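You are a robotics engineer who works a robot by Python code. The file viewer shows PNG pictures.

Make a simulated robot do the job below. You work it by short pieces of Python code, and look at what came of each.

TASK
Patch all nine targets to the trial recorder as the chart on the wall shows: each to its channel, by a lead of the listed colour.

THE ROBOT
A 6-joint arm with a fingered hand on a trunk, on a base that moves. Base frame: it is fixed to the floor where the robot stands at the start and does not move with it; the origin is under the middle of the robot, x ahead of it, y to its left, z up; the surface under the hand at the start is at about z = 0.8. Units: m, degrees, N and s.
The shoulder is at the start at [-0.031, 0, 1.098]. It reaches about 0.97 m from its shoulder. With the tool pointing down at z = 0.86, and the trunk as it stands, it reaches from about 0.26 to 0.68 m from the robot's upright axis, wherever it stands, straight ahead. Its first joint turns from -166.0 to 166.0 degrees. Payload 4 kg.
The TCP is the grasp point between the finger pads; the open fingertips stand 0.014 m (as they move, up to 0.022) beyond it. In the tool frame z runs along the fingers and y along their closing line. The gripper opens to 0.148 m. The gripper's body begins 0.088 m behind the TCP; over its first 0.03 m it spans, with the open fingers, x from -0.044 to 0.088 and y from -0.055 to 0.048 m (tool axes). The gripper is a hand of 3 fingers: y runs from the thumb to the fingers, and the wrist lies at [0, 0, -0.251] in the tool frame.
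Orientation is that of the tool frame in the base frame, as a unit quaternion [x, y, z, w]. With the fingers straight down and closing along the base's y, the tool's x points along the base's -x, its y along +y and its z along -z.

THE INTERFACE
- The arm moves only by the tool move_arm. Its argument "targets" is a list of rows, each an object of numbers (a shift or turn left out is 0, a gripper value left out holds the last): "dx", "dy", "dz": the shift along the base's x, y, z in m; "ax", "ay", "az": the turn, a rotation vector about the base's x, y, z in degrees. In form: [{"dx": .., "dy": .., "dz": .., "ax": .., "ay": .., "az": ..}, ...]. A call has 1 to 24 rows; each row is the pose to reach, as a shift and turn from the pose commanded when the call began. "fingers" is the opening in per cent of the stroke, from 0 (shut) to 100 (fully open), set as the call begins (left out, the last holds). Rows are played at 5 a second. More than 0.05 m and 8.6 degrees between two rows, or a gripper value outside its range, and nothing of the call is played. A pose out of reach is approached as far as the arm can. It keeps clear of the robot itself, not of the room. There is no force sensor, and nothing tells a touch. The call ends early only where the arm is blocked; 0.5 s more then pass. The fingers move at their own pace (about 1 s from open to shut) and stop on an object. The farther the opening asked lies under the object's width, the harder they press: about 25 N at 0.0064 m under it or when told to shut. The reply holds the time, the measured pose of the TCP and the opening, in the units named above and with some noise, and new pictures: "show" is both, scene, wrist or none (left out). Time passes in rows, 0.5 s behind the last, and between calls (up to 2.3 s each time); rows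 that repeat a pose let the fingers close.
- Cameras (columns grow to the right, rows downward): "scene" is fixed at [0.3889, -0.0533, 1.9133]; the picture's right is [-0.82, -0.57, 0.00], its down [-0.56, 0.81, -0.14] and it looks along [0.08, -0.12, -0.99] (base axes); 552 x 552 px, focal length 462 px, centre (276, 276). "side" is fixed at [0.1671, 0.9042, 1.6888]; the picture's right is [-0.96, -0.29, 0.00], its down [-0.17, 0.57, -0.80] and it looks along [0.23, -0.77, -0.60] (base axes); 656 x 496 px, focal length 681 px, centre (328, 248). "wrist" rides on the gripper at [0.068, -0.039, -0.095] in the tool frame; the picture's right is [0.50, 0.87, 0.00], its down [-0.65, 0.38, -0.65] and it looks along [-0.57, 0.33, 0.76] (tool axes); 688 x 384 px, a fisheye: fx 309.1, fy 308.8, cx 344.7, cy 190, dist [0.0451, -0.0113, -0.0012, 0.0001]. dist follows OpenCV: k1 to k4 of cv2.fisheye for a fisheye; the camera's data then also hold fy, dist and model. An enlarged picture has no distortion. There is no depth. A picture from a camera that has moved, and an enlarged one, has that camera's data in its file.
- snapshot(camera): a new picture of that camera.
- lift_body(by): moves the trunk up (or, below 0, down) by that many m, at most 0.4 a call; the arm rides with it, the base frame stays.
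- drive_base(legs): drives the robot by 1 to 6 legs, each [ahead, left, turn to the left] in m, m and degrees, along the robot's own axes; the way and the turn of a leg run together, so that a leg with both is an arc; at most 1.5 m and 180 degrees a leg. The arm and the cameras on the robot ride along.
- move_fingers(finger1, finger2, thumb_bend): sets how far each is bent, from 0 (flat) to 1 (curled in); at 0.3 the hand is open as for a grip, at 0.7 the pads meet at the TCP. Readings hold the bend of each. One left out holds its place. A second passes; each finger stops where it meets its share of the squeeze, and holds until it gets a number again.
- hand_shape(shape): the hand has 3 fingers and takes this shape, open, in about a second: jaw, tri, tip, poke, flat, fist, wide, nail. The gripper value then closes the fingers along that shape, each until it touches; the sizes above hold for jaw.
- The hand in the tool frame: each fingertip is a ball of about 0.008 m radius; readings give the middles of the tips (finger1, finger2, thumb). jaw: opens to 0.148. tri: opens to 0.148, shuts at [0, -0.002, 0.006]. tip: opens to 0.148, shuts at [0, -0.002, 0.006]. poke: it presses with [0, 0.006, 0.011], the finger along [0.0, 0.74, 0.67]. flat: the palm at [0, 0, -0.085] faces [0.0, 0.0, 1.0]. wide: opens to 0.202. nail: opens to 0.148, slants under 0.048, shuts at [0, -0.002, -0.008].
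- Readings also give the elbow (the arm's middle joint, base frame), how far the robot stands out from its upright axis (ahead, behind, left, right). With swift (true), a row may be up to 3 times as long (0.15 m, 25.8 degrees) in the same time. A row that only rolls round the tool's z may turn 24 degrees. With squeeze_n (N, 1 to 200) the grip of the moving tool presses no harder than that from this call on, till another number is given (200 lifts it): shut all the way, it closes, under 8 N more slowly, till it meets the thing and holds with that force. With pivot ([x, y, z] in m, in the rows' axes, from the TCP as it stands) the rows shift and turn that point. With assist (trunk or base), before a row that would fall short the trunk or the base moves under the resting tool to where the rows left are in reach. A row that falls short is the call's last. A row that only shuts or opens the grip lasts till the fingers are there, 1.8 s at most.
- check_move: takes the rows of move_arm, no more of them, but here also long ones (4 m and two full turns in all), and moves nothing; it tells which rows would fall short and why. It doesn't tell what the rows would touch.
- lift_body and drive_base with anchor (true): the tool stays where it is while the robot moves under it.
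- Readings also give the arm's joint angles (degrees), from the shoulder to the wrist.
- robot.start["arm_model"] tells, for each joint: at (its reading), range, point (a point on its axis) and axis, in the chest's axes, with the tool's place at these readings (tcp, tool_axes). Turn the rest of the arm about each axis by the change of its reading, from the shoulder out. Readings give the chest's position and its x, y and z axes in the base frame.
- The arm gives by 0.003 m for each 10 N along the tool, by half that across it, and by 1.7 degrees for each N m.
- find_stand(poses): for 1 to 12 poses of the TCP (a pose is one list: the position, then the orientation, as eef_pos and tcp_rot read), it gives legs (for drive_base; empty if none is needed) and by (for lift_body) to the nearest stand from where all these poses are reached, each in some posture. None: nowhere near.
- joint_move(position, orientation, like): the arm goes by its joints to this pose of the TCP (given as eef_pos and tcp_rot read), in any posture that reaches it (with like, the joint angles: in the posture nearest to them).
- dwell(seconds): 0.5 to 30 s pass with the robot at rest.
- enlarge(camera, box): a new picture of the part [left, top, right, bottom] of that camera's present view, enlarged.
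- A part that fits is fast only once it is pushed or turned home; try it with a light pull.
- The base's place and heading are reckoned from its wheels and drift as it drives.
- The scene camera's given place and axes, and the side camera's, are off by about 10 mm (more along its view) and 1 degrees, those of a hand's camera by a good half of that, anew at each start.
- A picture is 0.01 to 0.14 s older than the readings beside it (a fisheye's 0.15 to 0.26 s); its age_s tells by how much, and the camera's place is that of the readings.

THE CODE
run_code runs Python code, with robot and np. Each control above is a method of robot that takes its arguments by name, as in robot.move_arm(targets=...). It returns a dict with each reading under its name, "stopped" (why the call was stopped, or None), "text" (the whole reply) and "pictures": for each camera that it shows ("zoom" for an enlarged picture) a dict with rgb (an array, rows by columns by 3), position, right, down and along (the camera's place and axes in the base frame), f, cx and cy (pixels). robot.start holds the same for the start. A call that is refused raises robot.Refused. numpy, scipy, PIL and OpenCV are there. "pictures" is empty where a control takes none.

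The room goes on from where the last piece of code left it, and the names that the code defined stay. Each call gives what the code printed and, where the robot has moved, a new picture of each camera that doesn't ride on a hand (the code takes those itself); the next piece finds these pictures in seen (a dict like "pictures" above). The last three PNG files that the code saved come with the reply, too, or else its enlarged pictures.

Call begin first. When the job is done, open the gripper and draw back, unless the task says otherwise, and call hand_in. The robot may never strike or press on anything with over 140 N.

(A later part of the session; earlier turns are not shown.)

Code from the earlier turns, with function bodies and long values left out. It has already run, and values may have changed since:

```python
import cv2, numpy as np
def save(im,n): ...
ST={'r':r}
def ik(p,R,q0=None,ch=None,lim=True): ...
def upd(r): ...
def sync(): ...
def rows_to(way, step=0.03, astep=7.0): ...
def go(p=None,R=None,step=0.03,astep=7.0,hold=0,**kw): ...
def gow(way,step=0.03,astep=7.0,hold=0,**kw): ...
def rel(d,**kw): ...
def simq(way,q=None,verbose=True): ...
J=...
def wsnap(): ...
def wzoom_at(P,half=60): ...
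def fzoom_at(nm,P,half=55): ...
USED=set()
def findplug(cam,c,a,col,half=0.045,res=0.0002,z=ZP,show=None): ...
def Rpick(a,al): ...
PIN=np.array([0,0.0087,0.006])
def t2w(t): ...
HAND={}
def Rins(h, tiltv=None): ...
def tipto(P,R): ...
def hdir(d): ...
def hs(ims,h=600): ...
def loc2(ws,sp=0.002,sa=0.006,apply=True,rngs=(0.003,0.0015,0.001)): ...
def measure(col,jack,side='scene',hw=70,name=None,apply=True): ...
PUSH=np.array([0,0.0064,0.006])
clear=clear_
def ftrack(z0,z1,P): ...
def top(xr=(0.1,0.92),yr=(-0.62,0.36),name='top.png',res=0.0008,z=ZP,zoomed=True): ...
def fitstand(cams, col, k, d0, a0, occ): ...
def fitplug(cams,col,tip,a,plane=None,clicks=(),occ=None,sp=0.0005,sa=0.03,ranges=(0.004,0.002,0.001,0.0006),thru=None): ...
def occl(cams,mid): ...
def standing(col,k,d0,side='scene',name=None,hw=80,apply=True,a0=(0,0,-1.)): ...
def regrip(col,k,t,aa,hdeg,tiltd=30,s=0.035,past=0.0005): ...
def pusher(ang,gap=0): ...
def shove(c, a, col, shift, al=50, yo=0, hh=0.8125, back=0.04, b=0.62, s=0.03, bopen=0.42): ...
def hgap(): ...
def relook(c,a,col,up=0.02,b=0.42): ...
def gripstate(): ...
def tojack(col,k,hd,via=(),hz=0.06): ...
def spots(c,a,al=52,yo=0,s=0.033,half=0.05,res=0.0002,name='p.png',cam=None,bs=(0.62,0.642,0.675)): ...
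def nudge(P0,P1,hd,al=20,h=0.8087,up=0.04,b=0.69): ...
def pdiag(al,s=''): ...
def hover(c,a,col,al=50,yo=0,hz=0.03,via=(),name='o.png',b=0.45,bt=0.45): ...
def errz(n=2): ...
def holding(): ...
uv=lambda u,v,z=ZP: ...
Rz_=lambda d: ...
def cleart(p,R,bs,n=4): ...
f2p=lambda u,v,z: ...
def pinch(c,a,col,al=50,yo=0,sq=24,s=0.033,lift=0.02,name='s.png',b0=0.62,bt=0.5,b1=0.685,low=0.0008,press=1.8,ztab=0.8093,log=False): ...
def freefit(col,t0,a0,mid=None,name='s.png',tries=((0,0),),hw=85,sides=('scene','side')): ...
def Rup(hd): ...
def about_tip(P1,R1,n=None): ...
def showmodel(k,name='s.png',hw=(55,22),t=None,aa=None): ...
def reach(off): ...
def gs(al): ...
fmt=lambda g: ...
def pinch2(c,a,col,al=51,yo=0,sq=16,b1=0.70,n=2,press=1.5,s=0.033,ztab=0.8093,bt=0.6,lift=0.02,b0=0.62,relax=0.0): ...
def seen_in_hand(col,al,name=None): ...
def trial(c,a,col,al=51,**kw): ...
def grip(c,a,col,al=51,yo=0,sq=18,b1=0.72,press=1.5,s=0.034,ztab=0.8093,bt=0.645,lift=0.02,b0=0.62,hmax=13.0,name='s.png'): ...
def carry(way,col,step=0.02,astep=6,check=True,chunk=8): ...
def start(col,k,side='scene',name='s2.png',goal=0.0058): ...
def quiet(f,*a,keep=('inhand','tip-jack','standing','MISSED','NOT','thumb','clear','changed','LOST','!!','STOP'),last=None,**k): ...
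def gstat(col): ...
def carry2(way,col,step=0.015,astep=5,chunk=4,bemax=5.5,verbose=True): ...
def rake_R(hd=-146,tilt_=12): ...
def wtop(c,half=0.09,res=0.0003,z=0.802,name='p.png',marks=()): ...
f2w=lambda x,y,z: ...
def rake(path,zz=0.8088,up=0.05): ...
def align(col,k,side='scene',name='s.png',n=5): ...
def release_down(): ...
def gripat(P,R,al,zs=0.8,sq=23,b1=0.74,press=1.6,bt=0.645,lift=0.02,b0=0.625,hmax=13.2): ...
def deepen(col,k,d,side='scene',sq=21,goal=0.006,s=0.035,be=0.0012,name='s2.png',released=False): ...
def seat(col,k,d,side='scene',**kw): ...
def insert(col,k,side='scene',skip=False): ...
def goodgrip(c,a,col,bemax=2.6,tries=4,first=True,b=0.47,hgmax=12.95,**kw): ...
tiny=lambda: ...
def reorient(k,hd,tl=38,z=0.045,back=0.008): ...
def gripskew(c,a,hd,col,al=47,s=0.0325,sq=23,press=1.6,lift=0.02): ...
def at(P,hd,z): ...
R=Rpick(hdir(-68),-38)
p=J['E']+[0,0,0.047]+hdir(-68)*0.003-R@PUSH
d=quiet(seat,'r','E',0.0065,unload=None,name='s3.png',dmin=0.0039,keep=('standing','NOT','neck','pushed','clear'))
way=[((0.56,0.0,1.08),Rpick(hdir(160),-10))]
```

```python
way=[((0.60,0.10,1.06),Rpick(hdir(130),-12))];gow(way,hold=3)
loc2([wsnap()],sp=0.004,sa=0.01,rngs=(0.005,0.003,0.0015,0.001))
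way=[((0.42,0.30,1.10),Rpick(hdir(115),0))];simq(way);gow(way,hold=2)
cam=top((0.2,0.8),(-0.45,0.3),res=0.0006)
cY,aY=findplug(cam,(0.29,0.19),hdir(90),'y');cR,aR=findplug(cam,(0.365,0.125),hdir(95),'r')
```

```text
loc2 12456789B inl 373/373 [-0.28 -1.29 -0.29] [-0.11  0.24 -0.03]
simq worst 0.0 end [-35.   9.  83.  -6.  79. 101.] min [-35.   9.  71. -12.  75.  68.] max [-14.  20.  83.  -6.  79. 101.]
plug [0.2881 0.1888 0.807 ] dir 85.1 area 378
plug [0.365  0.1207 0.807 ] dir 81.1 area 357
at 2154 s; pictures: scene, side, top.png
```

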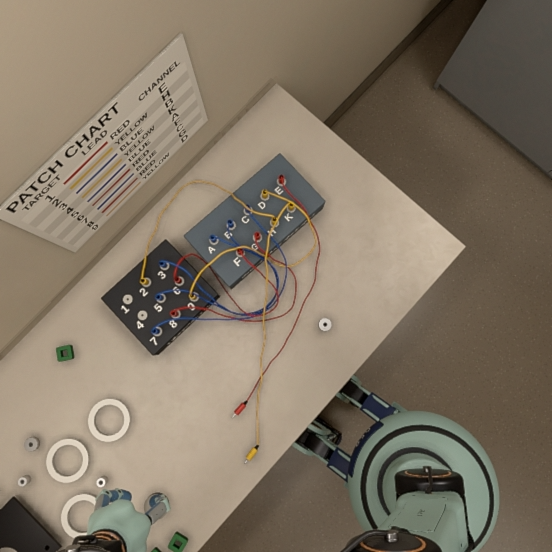

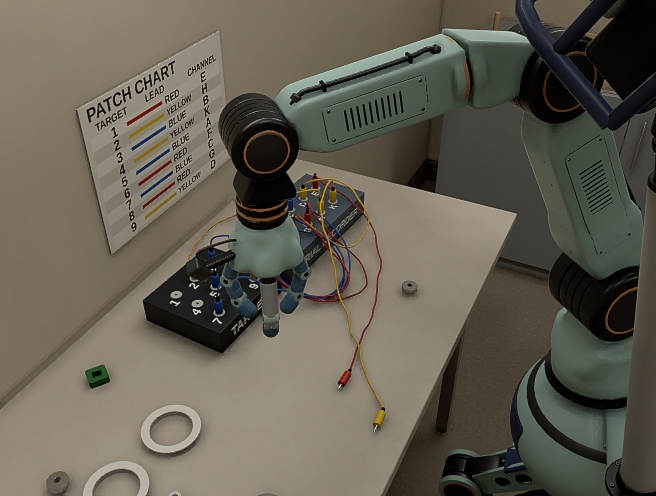

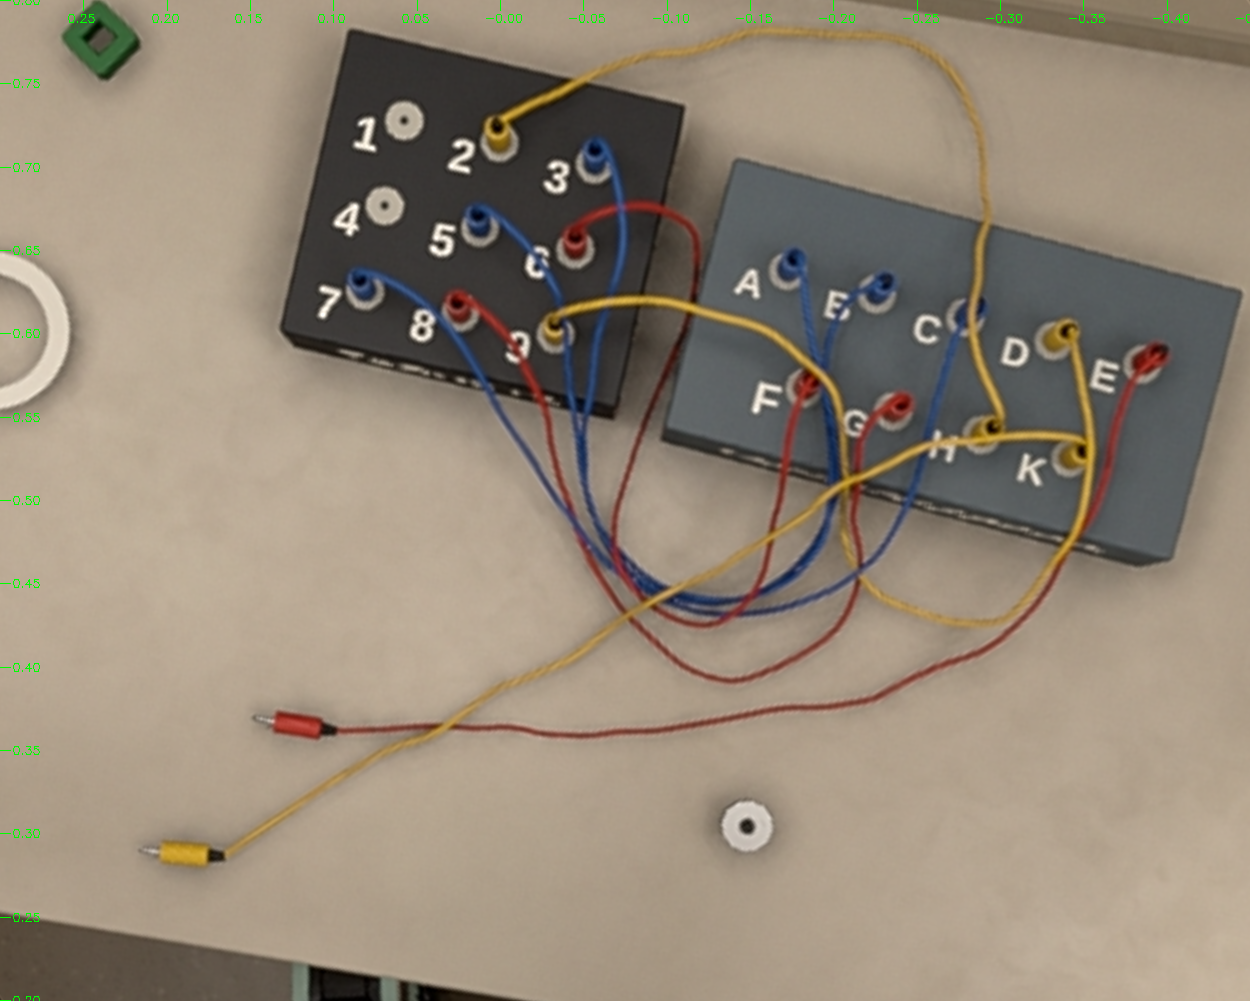

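```python
for k in '41':
    for hd in (85,95,105,115,125,135):
        R=Rpick(hdir(hd),-43);p=J[k]+[0,0,0.029]-R@PIN
        if k=='1': USED.add('4')
        cl=[x for x in clear(p,R,0.62,0.645,n=12) if not x[2].startswith('box')][:2]
        USED.discard('4')
        print(k,hd,ik(p,R)[1].round(1),ik(p+[0,0,0.08],R)[1].round(1),ik(p,R)[0].round(),cl)
c,a=hover(cY,aY,'y',al=51,hz=0.04,b=0.45,name='o.png',via=[((0.33,0.22,1.02),Rpick(hdir(95),25))])
print(c,np.degrees(np.arctan2(a[1],a[0])))
spots(c,a,51,0,half=0.06,res=0.0003);
```

```text
4 85 0.0 0.5 [-17.  64.  28. -43.  96. 115.] [(3.0, 'f2b', 'neck7'), (8.1, 'f2dist', 'neck7')]
4 95 0.0 0.0 [-18.  54.  49. -45.  82. 115.] [(0.2, 'f2b', 'neck7'), (7.1, 'f2mid', 'neck7')]
4 105 0.0 0.0 [-18.  48.  62. -50.  71. 114.] [(1.2, 'f2b', 'neck7'), (7.0, 'f2mid', 'neck7')]
4 115 0.0 0.0 [-18.  42.  73. -54.  62. 113.] [(5.5, 'f2b', 'neck7'), (9.4, 'f2mid', 'neck7')]
4 125 0.0 0.0 [-17.  38.  82. -60.  52. 111.] [(11.3, 'f2b', 'neck7'), (14.3, 'f2mid', 'neck7')]
4 135 0.0 0.0 [-16.  34.  90. -67.  43. 110.] [(9.1, 'thdist', 'plug7'), (11.8, 'tha', 'plug7')]
1 85 26.7 32.1 [-15.  72.  12. -44.  96. 108.] [(3.2, 'f2b', 'neck4'), (8.2, 'f2dist', 'neck4')]
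1 95 4.8 10.1 [-16.  72.  12. -45.  93. 100.] [(0.3, 'f2b', 'neck4'), (7.1, 'f2mid', 'neck4')]
1 105 0.0 0.0 [-16.  57.  42. -47.  77. 105.] [(1.3, 'f2b', 'neck4'), (7.0, 'f2mid', 'neck4')]
1 115 0.0 0.0 [-16.  50.  58. -51.  65. 104.] [(5.5, 'f2b', 'neck4'), (9.3, 'f2mid', 'neck4')]
1 125 0.0 0.0 [-15.  44.  69. -56.  54. 103.] [(11.4, 'f2b', 'neck4'), (14.2, 'f2mid', 'neck4')]
1 135 0.0 0.0 [-14.  40.  78. -61.  44. 101.] [(9.2, 'thdist', 'plug4'), (11.9, 'tha', 'plug4')]
simq worst 0.0 end [ 11.  25. 145.  84.  53.  -0.] min [-31.  -9.  94.   1.  51.  -0.] max [ 11.  25. 146.  84.  71. 100.]
clear way (172.1, 'wr3', 'gear') down [(139.9, 'wr3', 'gear'), (174.1, 'wr2', 'gear'), (189.2, 'wr1', 'gear')]
plug [0.2877 0.1909 0.807 ] dir 85.3 area 427
  fit [0.2872 0.1895 0.806 ] dir 85.0 pitch 1.1 [142]
[0.2876 0.1891 0.807 ] 84.96249711592563
at 2159 s; pictures: scene, side, o.png, p.png
```

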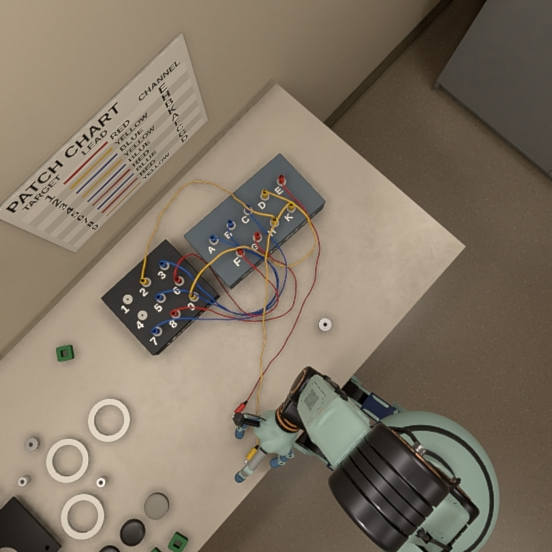

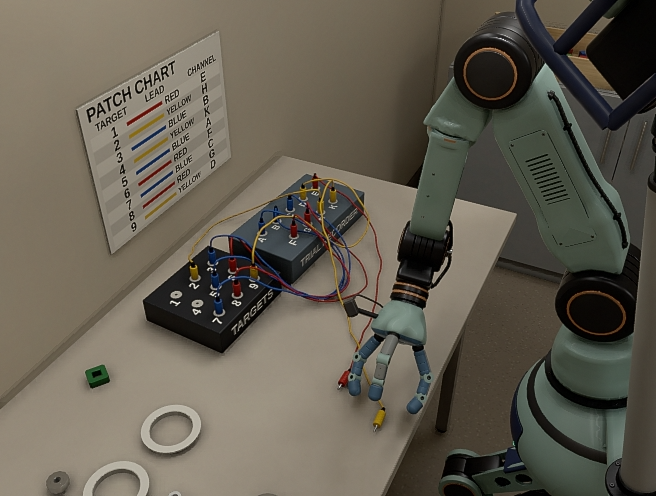

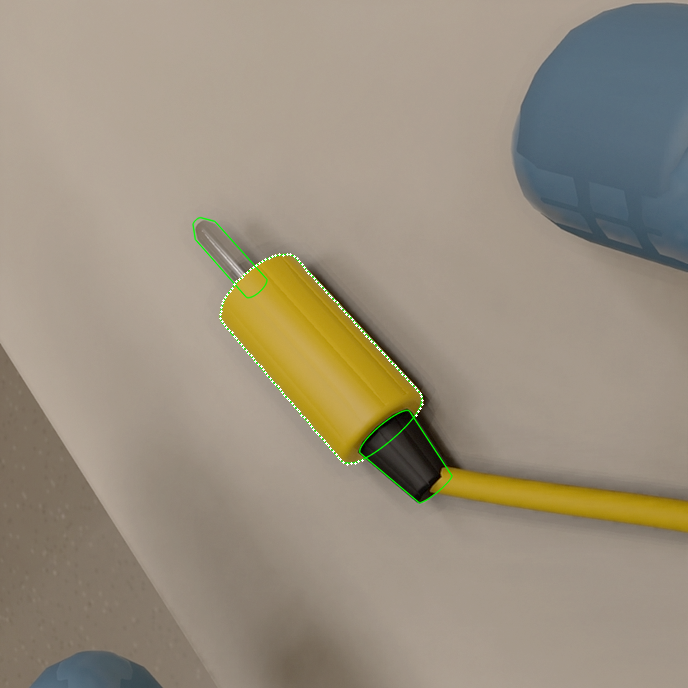

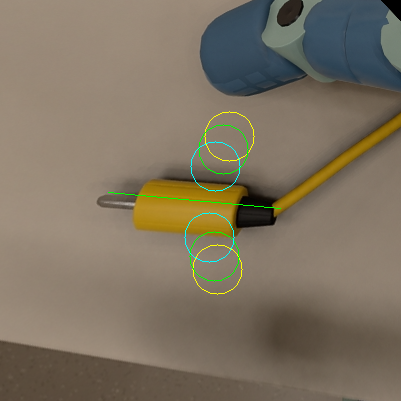

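```python
ok,c,a=goodgrip(c,a,'y',tries=3,hmax=13.0,press=2.0,sq=22);print(ok,gstat('y'),c);save(wzoom_at(c+[0,0,0.02],130)['rgb'],'s.png')
```

```text
down1.2  x 17.0 -16.4 u -0.7 -0.4 f -1.7 -0.8 hg 16.7
  sq       x 13.7 -10.8 u  1.6  3.7 f  2.0  3.5 hg 12.3
  up       x 13.7 -10.8 u  1.6  3.7 f  2.0  3.5 hg 12.3
   inhand tip [  3.1 -14.5  35. ] alpha 52.5 skew 1.4 s 34.5 beyond 1.9 halfgap 12.2 n [79]
True {'al': np.float64(52.42072102773307), 'sk': np.float64(1.3716228061699849), 's': np.float64(34.59504403376462), 'be': np.float64(1.9937545982011677), 'n': 73} [0.2876 0.1891 0.807 ]
at 2169 s; pictures: scene, side, s.png
```

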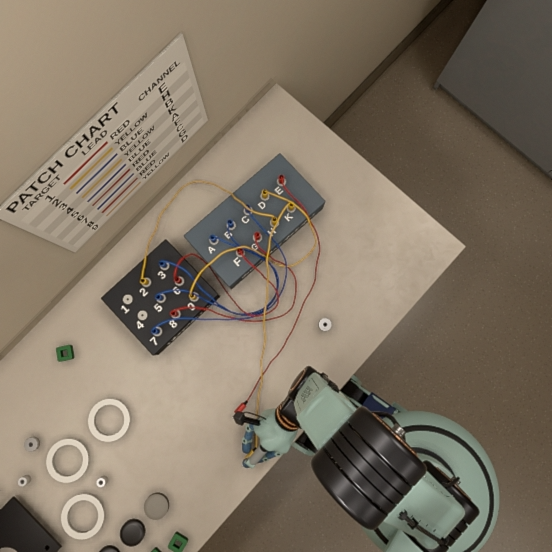

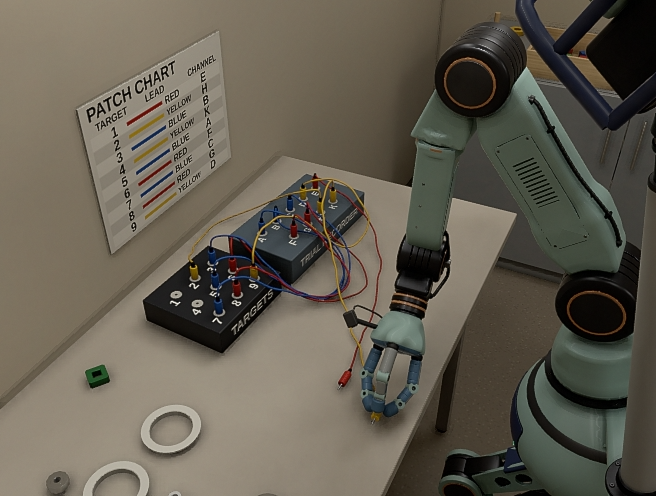

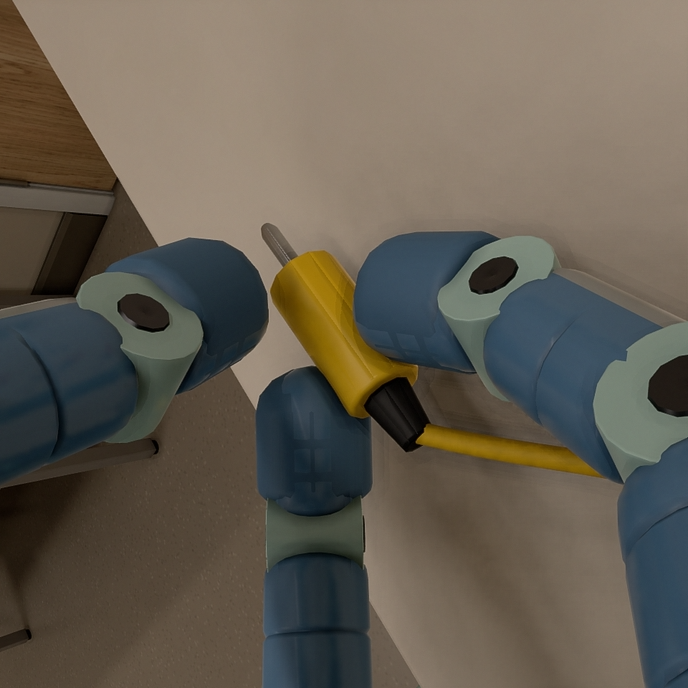

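```python
NK=HAND['tip']-HAND['a']*0.052;N0=t2w(NK);print(N0)
def atn(P,hd,al=51):
    R=Rpick(hdir(hd),al);return (np.array(P)-R@NK,R)
way=[atn(N0+[0,0,0.002],105),atn(N0+[-0.001,0.002,0.002],125),atn(N0+[-0.002,0.003,0.002],145)]
simq(way);ok=carry2(way,'y',step=0.006,astep=4,chunk=5);print(ok)
save(wzoom_at(t2w(NK),150)['rgb'],'s.png')
```

```text
[0.2877 0.1683 0.8273]
simq worst 0.0 end [ -3.  29. 117.  30.  70.  15.] min [ -3.  21. 117.  30.  54.   7.] max [ 10.  29. 142.  74.  70.  16.]
min clear (130.1, 'wr3', 'neck8')
   [0.28 0.18 0.84] al 55 sk -0 s 33.9 be 0.2 n 82 x 14.2 -10.8 u  0.5  3.6 f  1.7  3.6 hg 12.6
   [0.28 0.18 0.84] al 54 sk 0 s 34.3 be 0.6 n 77 x 14.2 -10.8 u  0.5  3.6 f  1.7  3.6 hg 12.6
   [0.27 0.18 0.84] al 53 sk 1 s 34.4 be 0.9 n 80 x 14.2 -10.8 u  0.5  3.6 f  1.7  3.6 hg 12.6
   [0.27 0.18 0.84] al 53 sk 2 s 34.6 be 1.3 n 81 x 14.2 -10.8 u  0.5  3.6 f  1.7  3.6 hg 12.6
True
at 2173 s; pictures: scene, side, s.png
```

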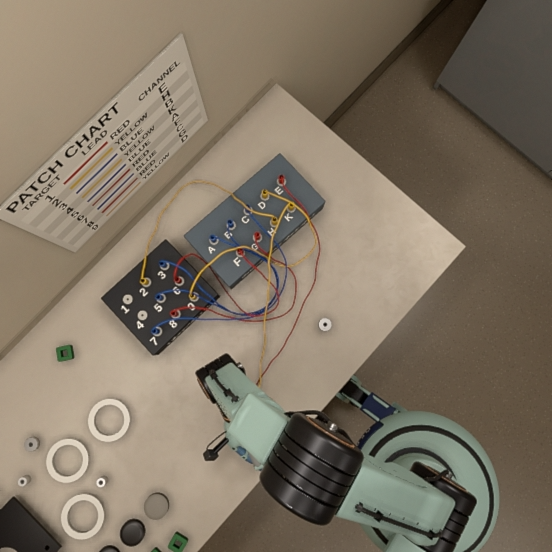

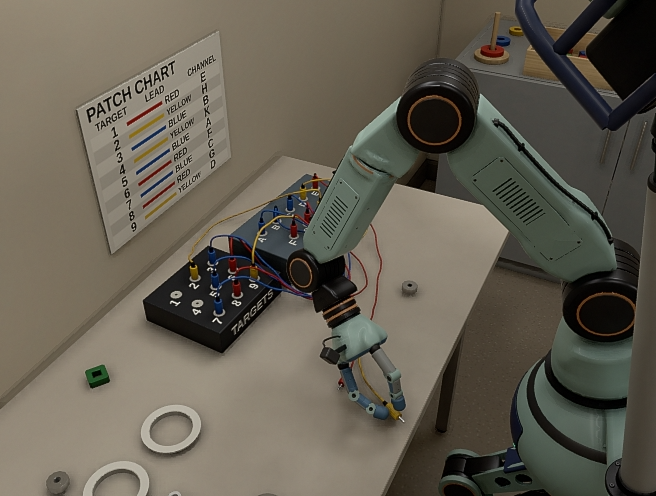

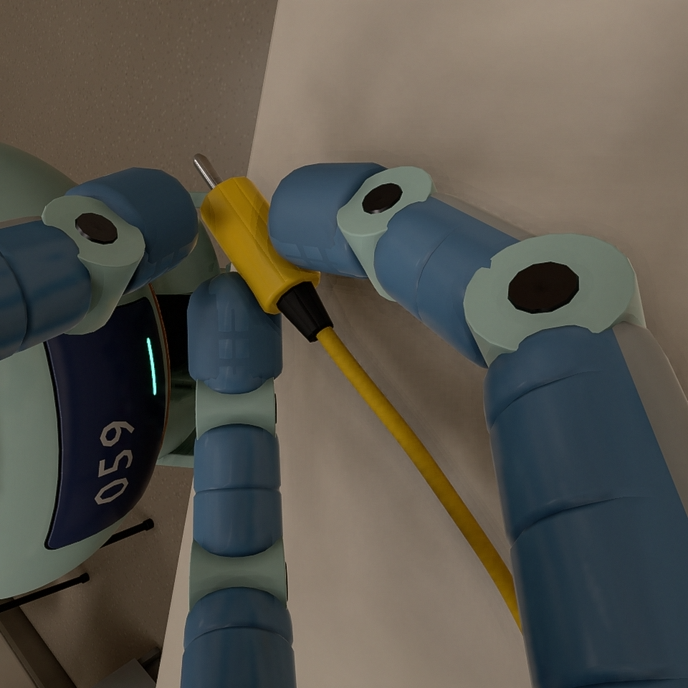

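```python
k='4';R=Rins(hdir(128))
way=[((0.35,0.15,0.95),Rpick(hdir(138),35)),((0.48,0.09,1.04),Rpick(hdir(132),0)),((0.60,0.045,1.05),Rpick(hdir(128),-30)),(tipto(J[k]+[0.0,0.0,0.10],R),R),(tipto(J[k]+[0,0,0.016],R),R)]
simq(way)
ok=carry2(way,'y',chunk=6);print(ok)
if ok: im=measure('y',k,'scene',name='s.png')
```

```text
simq worst 0.0 end [-15.  34.  82. -51.  50.  97.] min [-16.   8.  78. -51.  50.  19.] max [ -1.  34. 116.  29.  75.  97.]
min clear (13.7, 'thdist', 'neck7')
   [0.32 0.16 0.91] al 51 sk 2 s 34.7 be 1.6 n 69 x 14.2 -10.8 u  0.5  3.6 f  1.7  3.6 hg 12.6
   [0.37 0.14 0.96] al 53 sk 0 s 34.0 be 0.2 n 79 x 14.2 -10.8 u  0.5  3.6 f  1.7  3.6 hg 12.6
   [0.44 0.11 1.01] al 51 sk 1 s 34.4 be 0.8 n 75 x 14.2 -10.8 u  0.5  3.6 f  1.7  3.6 hg 12.6
   [0.51 0.08 1.04] al 50 sk 2 s 34.6 be 1.0 n 71 x 14.2 -11.5 u  0.5  3.4 f  1.7  3.6 hg 13.0
   [0.59 0.05 1.05] al 51 sk 1 s 34.3 be 0.3 n 70 x 14.2 -11.5 u  0.5  3.4 f  1.7  3.6 hg 13.0
   [0.65 0.07 1.  ] al 52 sk 1 s 34.1 be 0.1 n 75 x 14.2 -11.5 u  0.5  3.4 f  1.7  3.6 hg 13.0
   [0.66 0.07 0.92] al 54 sk 0 s 33.7 be -0.5 n 70 x 14.2 -11.5 u  0.5  3.4 f  1.7  3.6 hg 13.0
   [0.66 0.07 0.91] al 51 sk 3 s 34.6 be 1.0 n 71 x 14.2 -11.5 u  0.5  3.4 f  1.7  3.6 hg 13.0
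True
loc2 12479246 inl 247/277 [ 0.73 -0.1  -0.76] [0.2  0.27 0.12]
inhand tip [  4.2 -15.8  34.8] alpha 48.9 skew 3.9 s 35.2 beyond 2.4 halfgap 12.8 n [67, 74]
  tip-jack [ 0.25  1.21 14.52] lean [-1.1  4.3]
at 2186 s; pictures: scene, side, s.png
```

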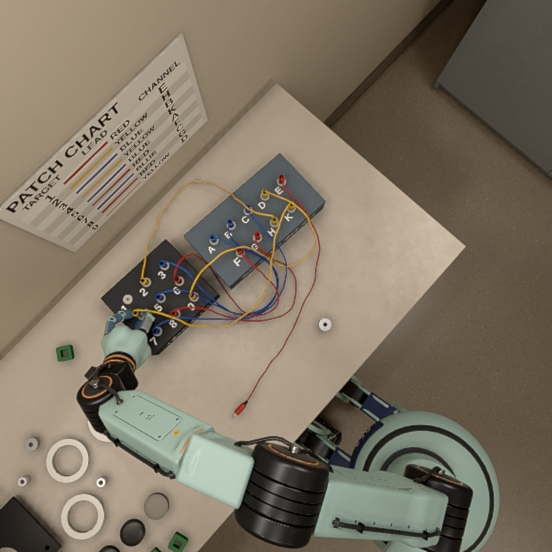

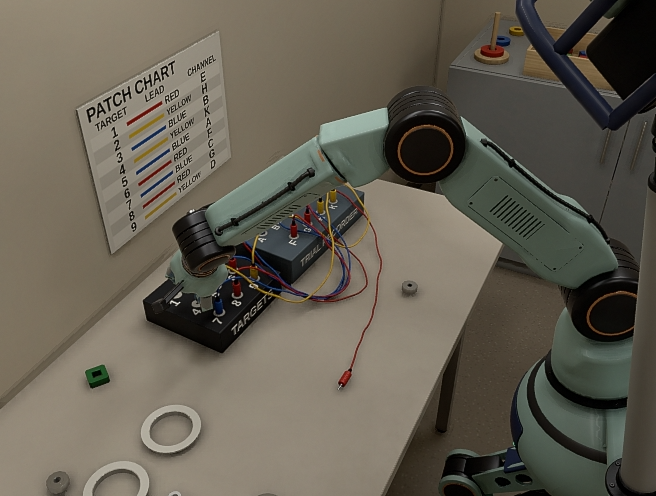

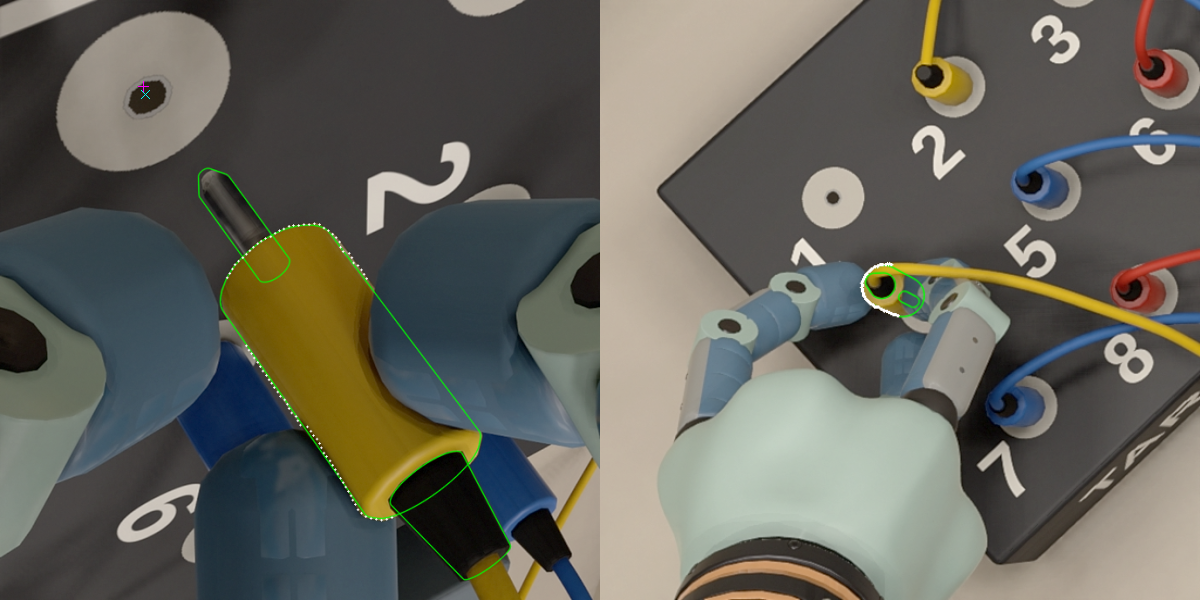

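```python
d=insert('y','4','scene');print(d,USED)
```

```text
inhand tip [  4.3 -15.7  34.9] alpha 49.0 skew 4.0 s 35.2 beyond 2.4 halfgap 12.8 n [75, 75]
  tip-jack [ 0.4   1.23 14.57] lean [-0.9  4.4]
inhand tip [  3.7 -15.7  35.3] alpha 48.7 skew 2.7 s 35.5 beyond 2.9 halfgap 12.8 n [40, 72]
  tip-jack [-0.78 -0.69  2.  ] lean [-1.2 -1.2]
  averaged tip-jack [-0.57 -0.32  2.09] lean [-0.5 -0.7]
inhand tip [  4.9 -15.5  33.2] alpha 46.0 skew 5.5 s 34.6 beyond 3.4 halfgap 13.1 n [65, 76]
  tip-jack [-0.14  1.23 -4.26] lean [-0.7  2.7]
inhand tip [  2.3 -12.2  34. ] alpha 45.9 skew 2.6 s 32.0 beyond 6.4 halfgap 12.4 n [43, 76]
  tip-jack [-0.52 -2.02 -5.26] lean [-3.  1.]
standing 4 depth 4.68 tip off [ 0.08 -0.03] lean [-0.6  3.2] [101, 64]
clear push [(11.2, 'thtip', 'box0'), (12.3, 'thdist', 'plug7'), (13.8, 'tha', 'box0')]
standing 4 depth 9.59 tip off [0.26 0.31] lean [-0.3  1.4] [54, 14]
standing 4 depth 20.14 tip off [ 0.72 -1.09] lean [ 0.8 -3.3] [52, 9]
standing 4 depth 13.78 tip off [0.03 0.04] lean [-0.2  0.8] [107, 65]
0.01377619080361192 {'F', '3', 'B', '4', 'G', 'H', '5', 'C', 'E', 'K', '2', 'A', '7', '6', 'D', '8', '9'}
at 2210 s; pictures: scene, side, s3.png
```

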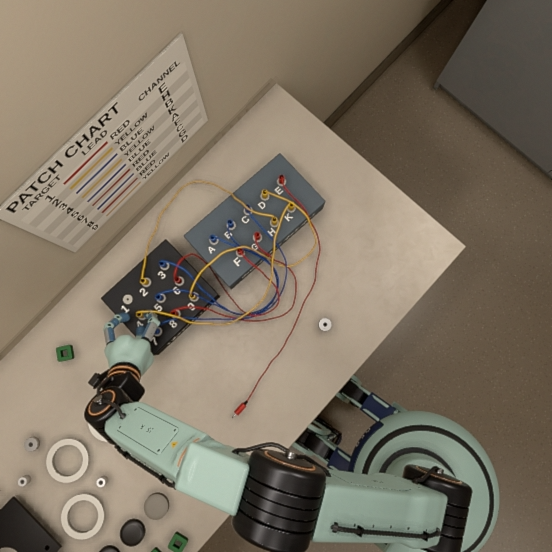

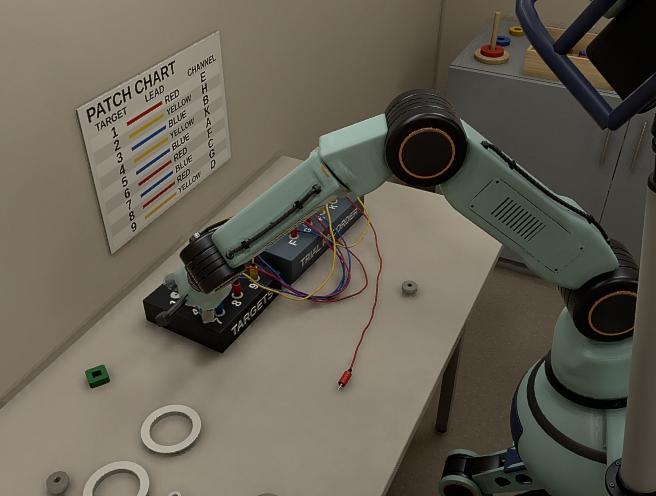

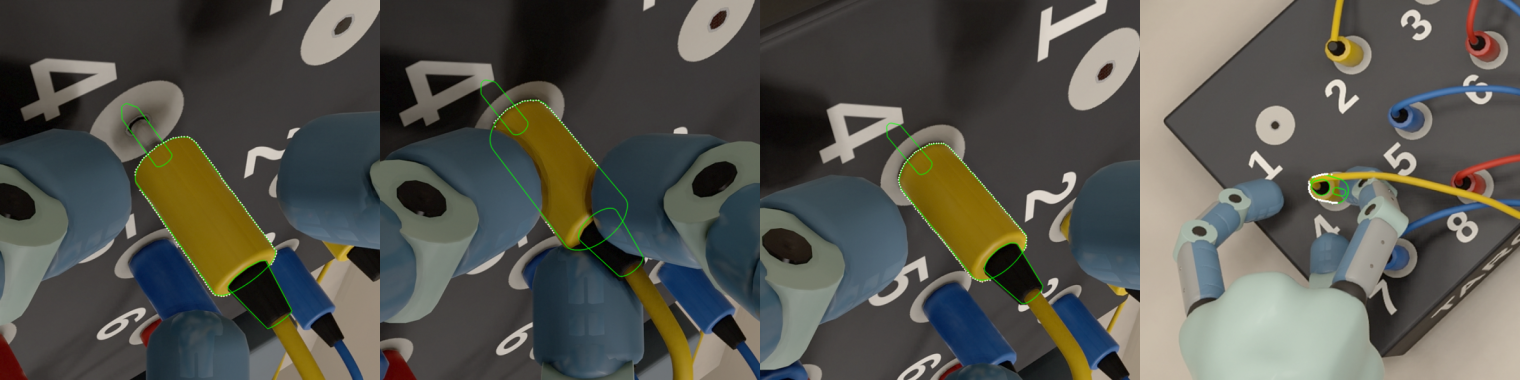

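```python
rel(hdir(115)*0.014+[0,0,0.012],step=0.005,hold=0);rel(hdir(110)*0.04+[0,0,0.075],step=0.012,hold=1)
way=[((0.48,0.22,1.06),Rpick(hdir(110),0))];simq(way);gow(way,hold=2)
cam=top((0.2,0.8),(-0.45,0.3),res=0.0006)
cR,aR=findplug(cam,(0.365,0.125),hdir(85),'r')
c,a=hover(cR,aR,'r',al=51,hz=0.04,b=0.45,name='o.png',via=[((0.39,0.15,1.02),Rpick(hdir(90),25))])
print(c,np.degrees(np.arctan2(a[1],a[0])))
```

```text
simq worst 0.0 end [-22.  12.  84.  -4.  74.  93.] min [-24.  12.  82. -42.  61.  93.] max [-22.  24.  84.  -4.  74.  97.]
plug [0.3647 0.1208 0.807 ] dir 81.5 area 361
simq worst 0.0 end [ 19.  28. 131.  73.  57.  12.] min [-18.  -3.  93.   3.  57.  12.] max [ 20.  28. 132.  73.  69.  91.]
clear way (142.7, 'f1mid', 'box0') down [(105.6, 'wr3', 'gear'), (126.1, 'wr2', 'gear'), (131.0, 'cam', 'box0')]
plug [0.3658 0.1243 0.807 ] dir 80.9 area 426
  fit [0.3653 0.123  0.8061] dir 80.1 pitch 1.0 [133]
[0.3657 0.1225 0.807 ] 80.10511209787434
at 2220 s; pictures: scene, side, top.png, o.png
```

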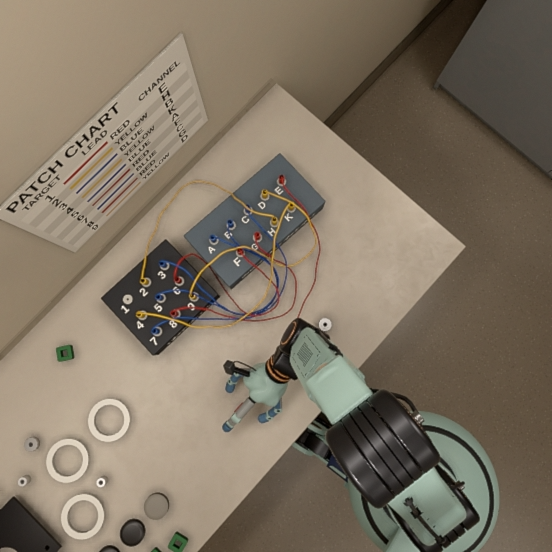

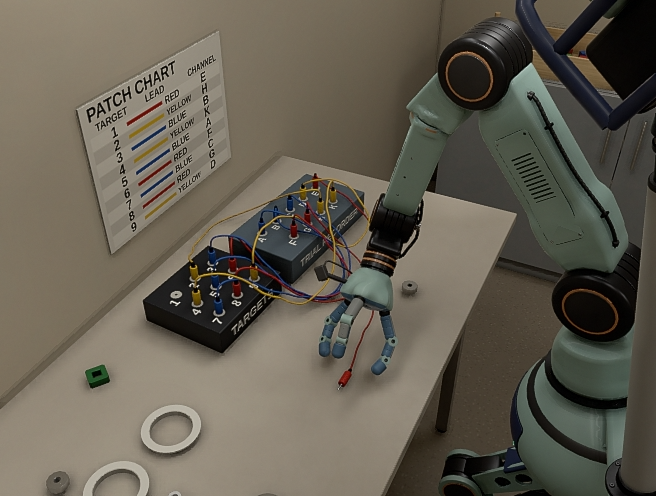

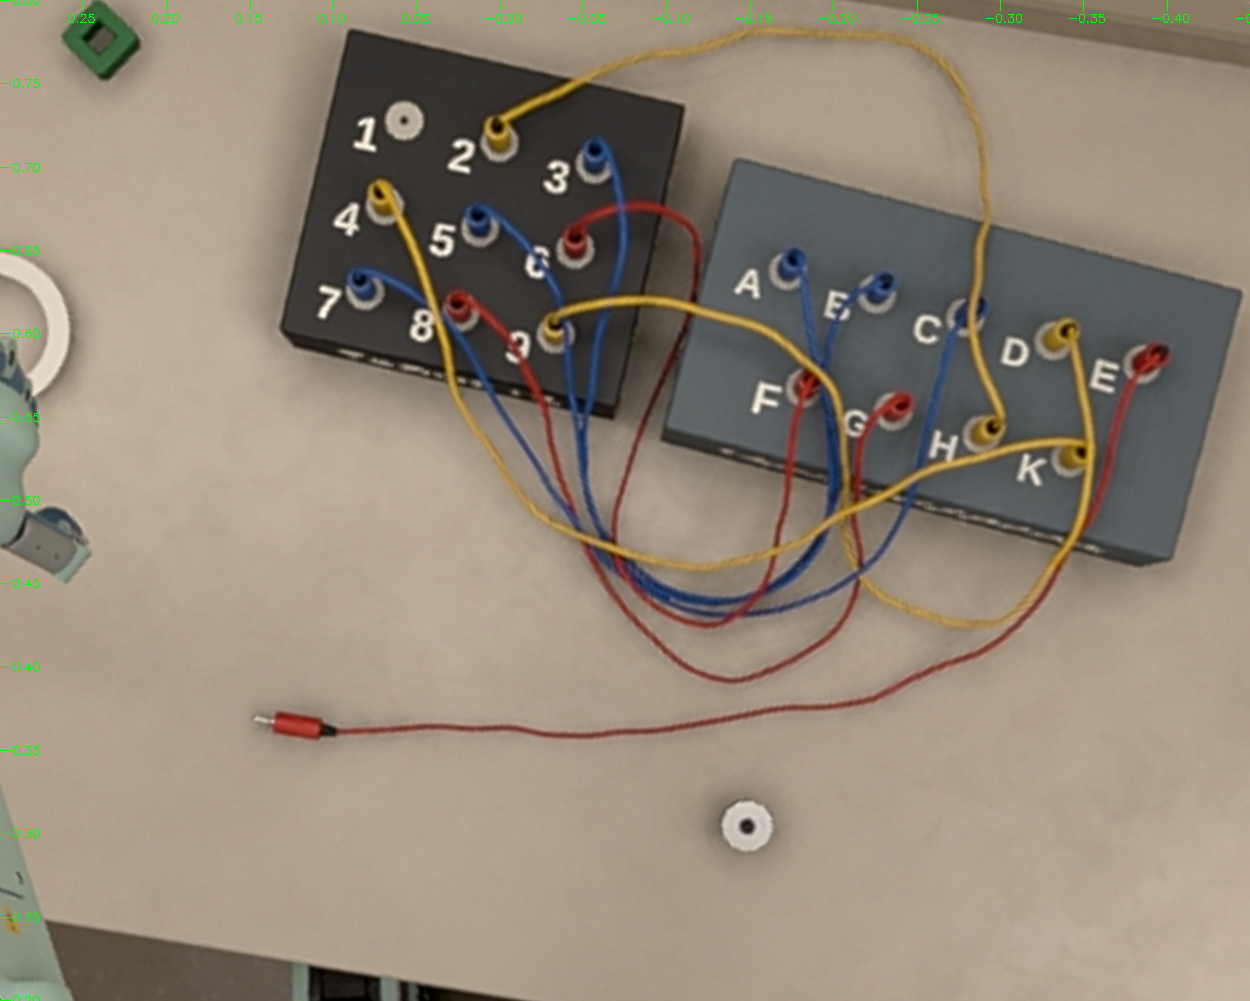

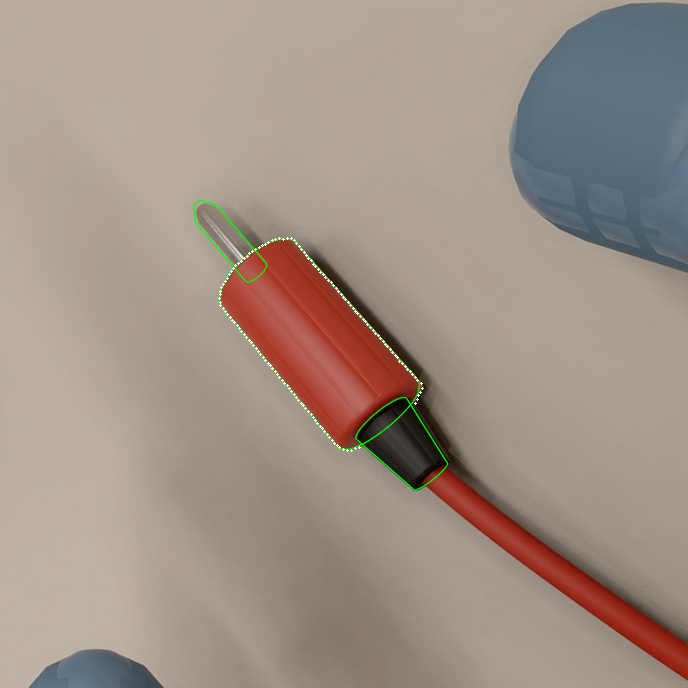

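```python
ok,c,a=goodgrip(c,a,'r',tries=4,hmax=13.0,press=2.1,sq=22);print(ok,gstat('r'),c);tiny()
k='1';R=Rins(hdir(128));En=J['E']+[0,0,0.038]
way=[((0.40,0.03,1.0),Rpick(hdir(95),35)),((0.44,-0.08,1.15),Rpick(hdir(115),5)),((0.49,-0.17,1.27),Rpick(hdir(140),-25)),((0.56,-0.17,1.32),Rpick(hdir(150),-42)),((0.63,-0.05,1.26),Rpick(hdir(145),-45)),((0.70,0.04,1.10),Rpick(hdir(135),-42)),(tipto(J[k]+[0.0,0.0,0.10],R),R),(tipto(J[k]+[0,0,0.016],R),R)]
for i in range(len(way)):
    print(i,round(np.linalg.norm(np.array(way[i][0])-En),3),end=' ');simq(way[:i+1])
```

```text
down2.6  x 16.6 -15.7 u -0.7 -0.9 f  1.1 -0.1 hg 16.2
  sq       x 13.4 -13.1 u  1.0  3.0 f  1.0  2.5 hg 13.3
  sq       x 13.8 -11.7 u  4.2  3.9 f  3.7  3.6 hg 12.8
  up       x 13.8 -11.7 u  4.2  3.9 f  3.7  3.6 hg 12.8
   inhand tip [  0.3 -17.3  32.9] alpha 49.3 skew -1.0 s 33.6 beyond 1.8 halfgap 12.8 n [70]
True {'al': np.float64(49.3459777862289), 'sk': np.float64(-1.0400577041281216), 's': np.float64(33.66638113323784), 'be': np.float64(1.7556739356244198), 'n': 69} [0.3657 0.1225 0.807 ]
0 0.444 simq worst 0.0 end [ 22.   8. 109.  36.  75.  46.] min [ 20.   8. 109.  36.  59.  23.] max [ 22.  19. 129.  64.  75.  46.]
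1 0.402 simq worst 0.0 end [20.  5. 80.  7. 89. 44.] min [20.  4. 80.  7. 59. 23.] max [ 22.  19. 129.  64.  89.  48.]
2 0.426 simq worst 0.0 end [24.  1. 69. -3. 76. 17.] min [20.  1. 69. -3. 59. 17.] max [ 24.  19. 129.  64.  89.  48.]
3 0.463 simq worst 0.0 end [21.  1. 67. -3. 61. 11.] min [20.  1. 67. -4. 59. 11.] max [ 24.  19. 129.  64.  89.  48.]
4 0.482 simq worst 0.0 end [ -1.   7.  70. -30.  57.  44.] min [ -1.   1.  67. -30.  57.  11.] max [ 24.  19. 129.  64.  89.  48.]
5 0.471 simq worst 0.0 end [-12.  26.  65. -43.  60.  72.] min [-12.   1.  65. -43.  57.  11.] max [ 24.  26. 129.  64.  89.  72.]
6 0.457 simq worst 0.0 end [-14.  36.  65. -47.  59.  89.] min [-14.   1.  65. -47.  57.  11.] max [ 24.  36. 129.  64.  89.  89.]
7 0.448 simq worst 0.0 end [-14.  41.  70. -52.  52.  98.] min [-14.   1.  65. -52.  52.  11.] max [ 24.  41. 129.  64.  89.  98.]
at 2231 s; pictures: scene, side, x.png
```

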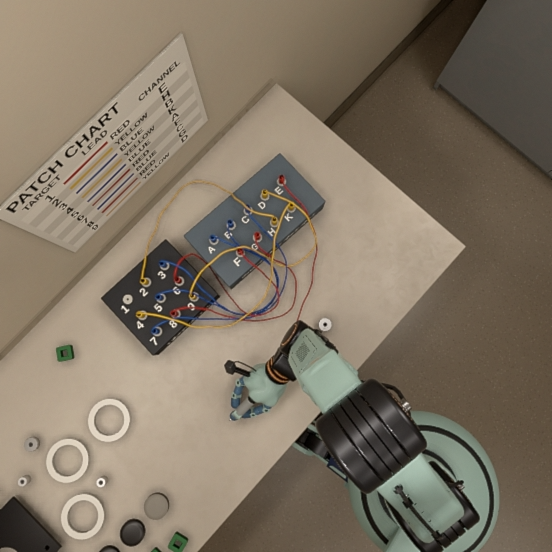

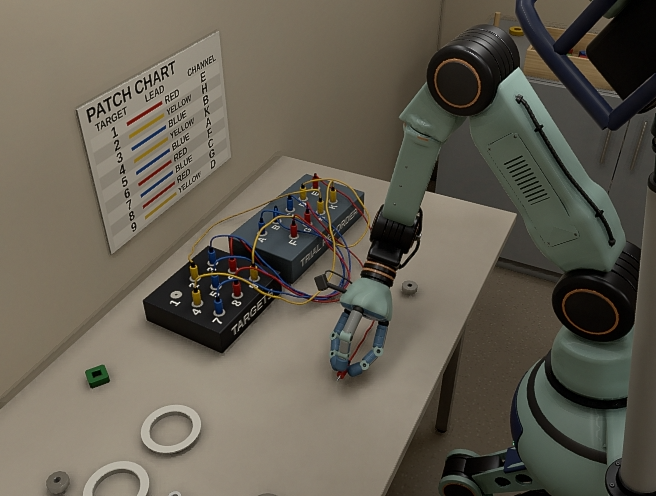

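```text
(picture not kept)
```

```python
WAY=way
ok=carry2(WAY[:4],'r',chunk=7);print(ok)
z1=fzoom_at('side',J['H']+[0,0,0.10],110)['rgb'];z2=fzoom_at('scene',J['K']+[0,0,0.03],60)['rgb'];save(hs([z1,z2],650),'s.png')
```

```text
min clear (148.8, 'cam', 'box0')
   [0.38 0.07 0.93] al 49 sk -1 s 33.6 be 1.8 n 69 x 13.8 -11.7 u  4.2  3.9 f  3.8  3.6 hg 12.8
   [0.4  0.02 1.01] al 48 sk -0 s 33.7 be 1.9 n 70 x 13.8 -11.7 u  4.2  3.9 f  3.8  3.6 hg 12.8
   [ 0.42 -0.04  1.09] al 47 sk -0 s 33.7 be 1.9 n 70 x 13.8 -11.7 u  4.2  3.9 f  3.8  3.6 hg 12.8
   [ 0.45 -0.1   1.17] al 46 sk 0 s 33.7 be 2.0 n 70 x 13.8 -11.7 u  4.2  3.9 f  3.8  3.6 hg 12.8
   [ 0.48 -0.15  1.25] al 47 sk 0 s 33.6 be 1.8 n 66 x 13.8 -11.7 u  4.2  3.9 f  3.8  3.6 hg 12.8
   [ 0.55 -0.17  1.31] al 47 sk 0 s 33.7 be 2.0 n 70 x 13.8 -11.7 u  4.2  3.9 f  3.8  3.6 hg 12.8
   [ 0.56 -0.17  1.32] al 47 sk 0 s 33.8 be 2.0 n 68 x 13.8 -11.7 u  4.2  3.9 f  3.8  3.6 hg 12.8
True
at 2245 s; pictures: scene, side, s.png
```

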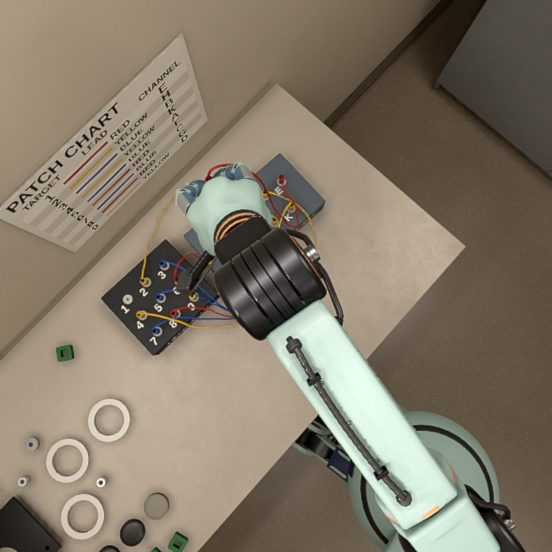

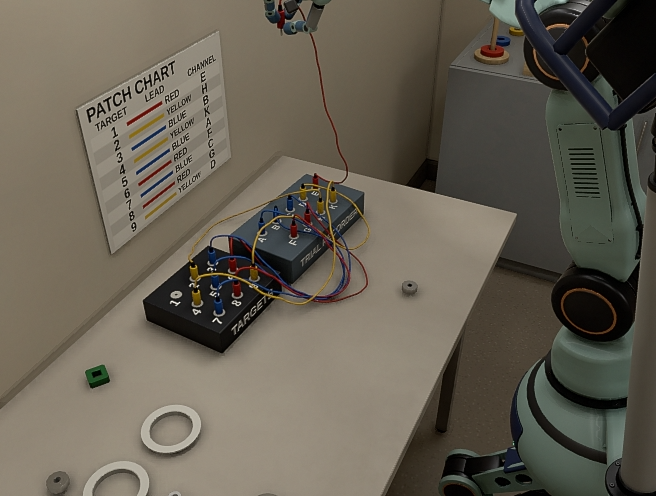

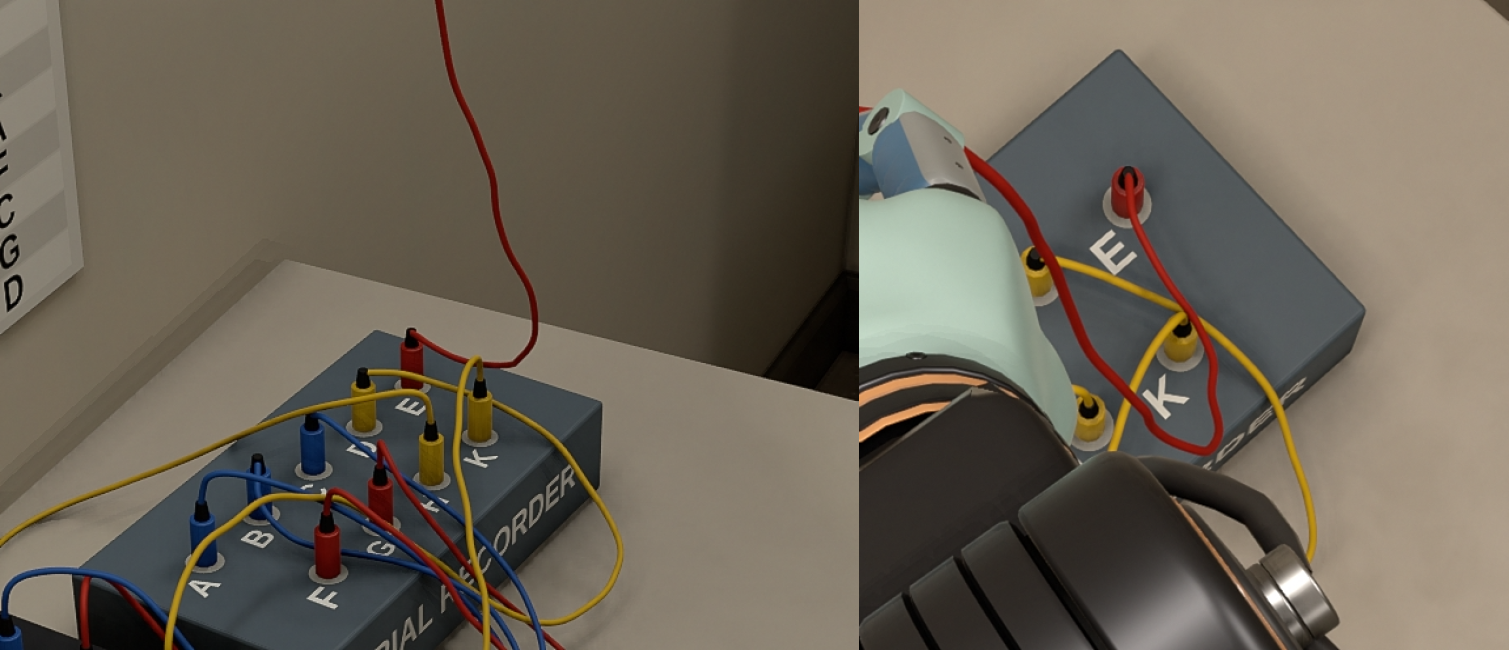

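```python
w2=[((0.61,-0.15,1.365),Rpick(hdir(160),-48)),((0.655,-0.04,1.29),Rpick(hdir(150),-48))]
wv,_=simq(w2)
if wv<1:
    ok=carry2(w2,'r',chunk=5);print(ok)
z1=fzoom_at('side',J['H']+[0,0,0.10],110)['rgb'];z2=fzoom_at('scene',J['K']+[0,0,0.03],60)['rgb'];save(hs([z1,z2],650),'s.png')
```

```text
simq worst 0.0 end [ -1.   9.  63. -28.  57.  38.] min [ -1.   4.  54. -28.  56.   1.] max [21.  9. 63.  3. 61. 38.]
min clear (168.3, 'f1tip', 'wall')
   [ 0.61 -0.15  1.36] al 46 sk 0 s 33.7 be 1.9 n 62 x 13.8 -11.7 u  4.2  3.9 f  3.8  3.6 hg 12.8
   [ 0.63 -0.1   1.33] al 47 sk 0 s 33.7 be 2.0 n 60 x 13.8 -11.7 u  4.2  3.9 f  3.8  3.6 hg 12.8
   [ 0.66 -0.04  1.29] al 47 sk 0 s 33.8 be 2.1 n 57 x 13.8 -11.7 u  4.2  3.9 f  3.8  3.6 hg 12.8
True
at 2251 s; pictures: scene, side, s.png
```

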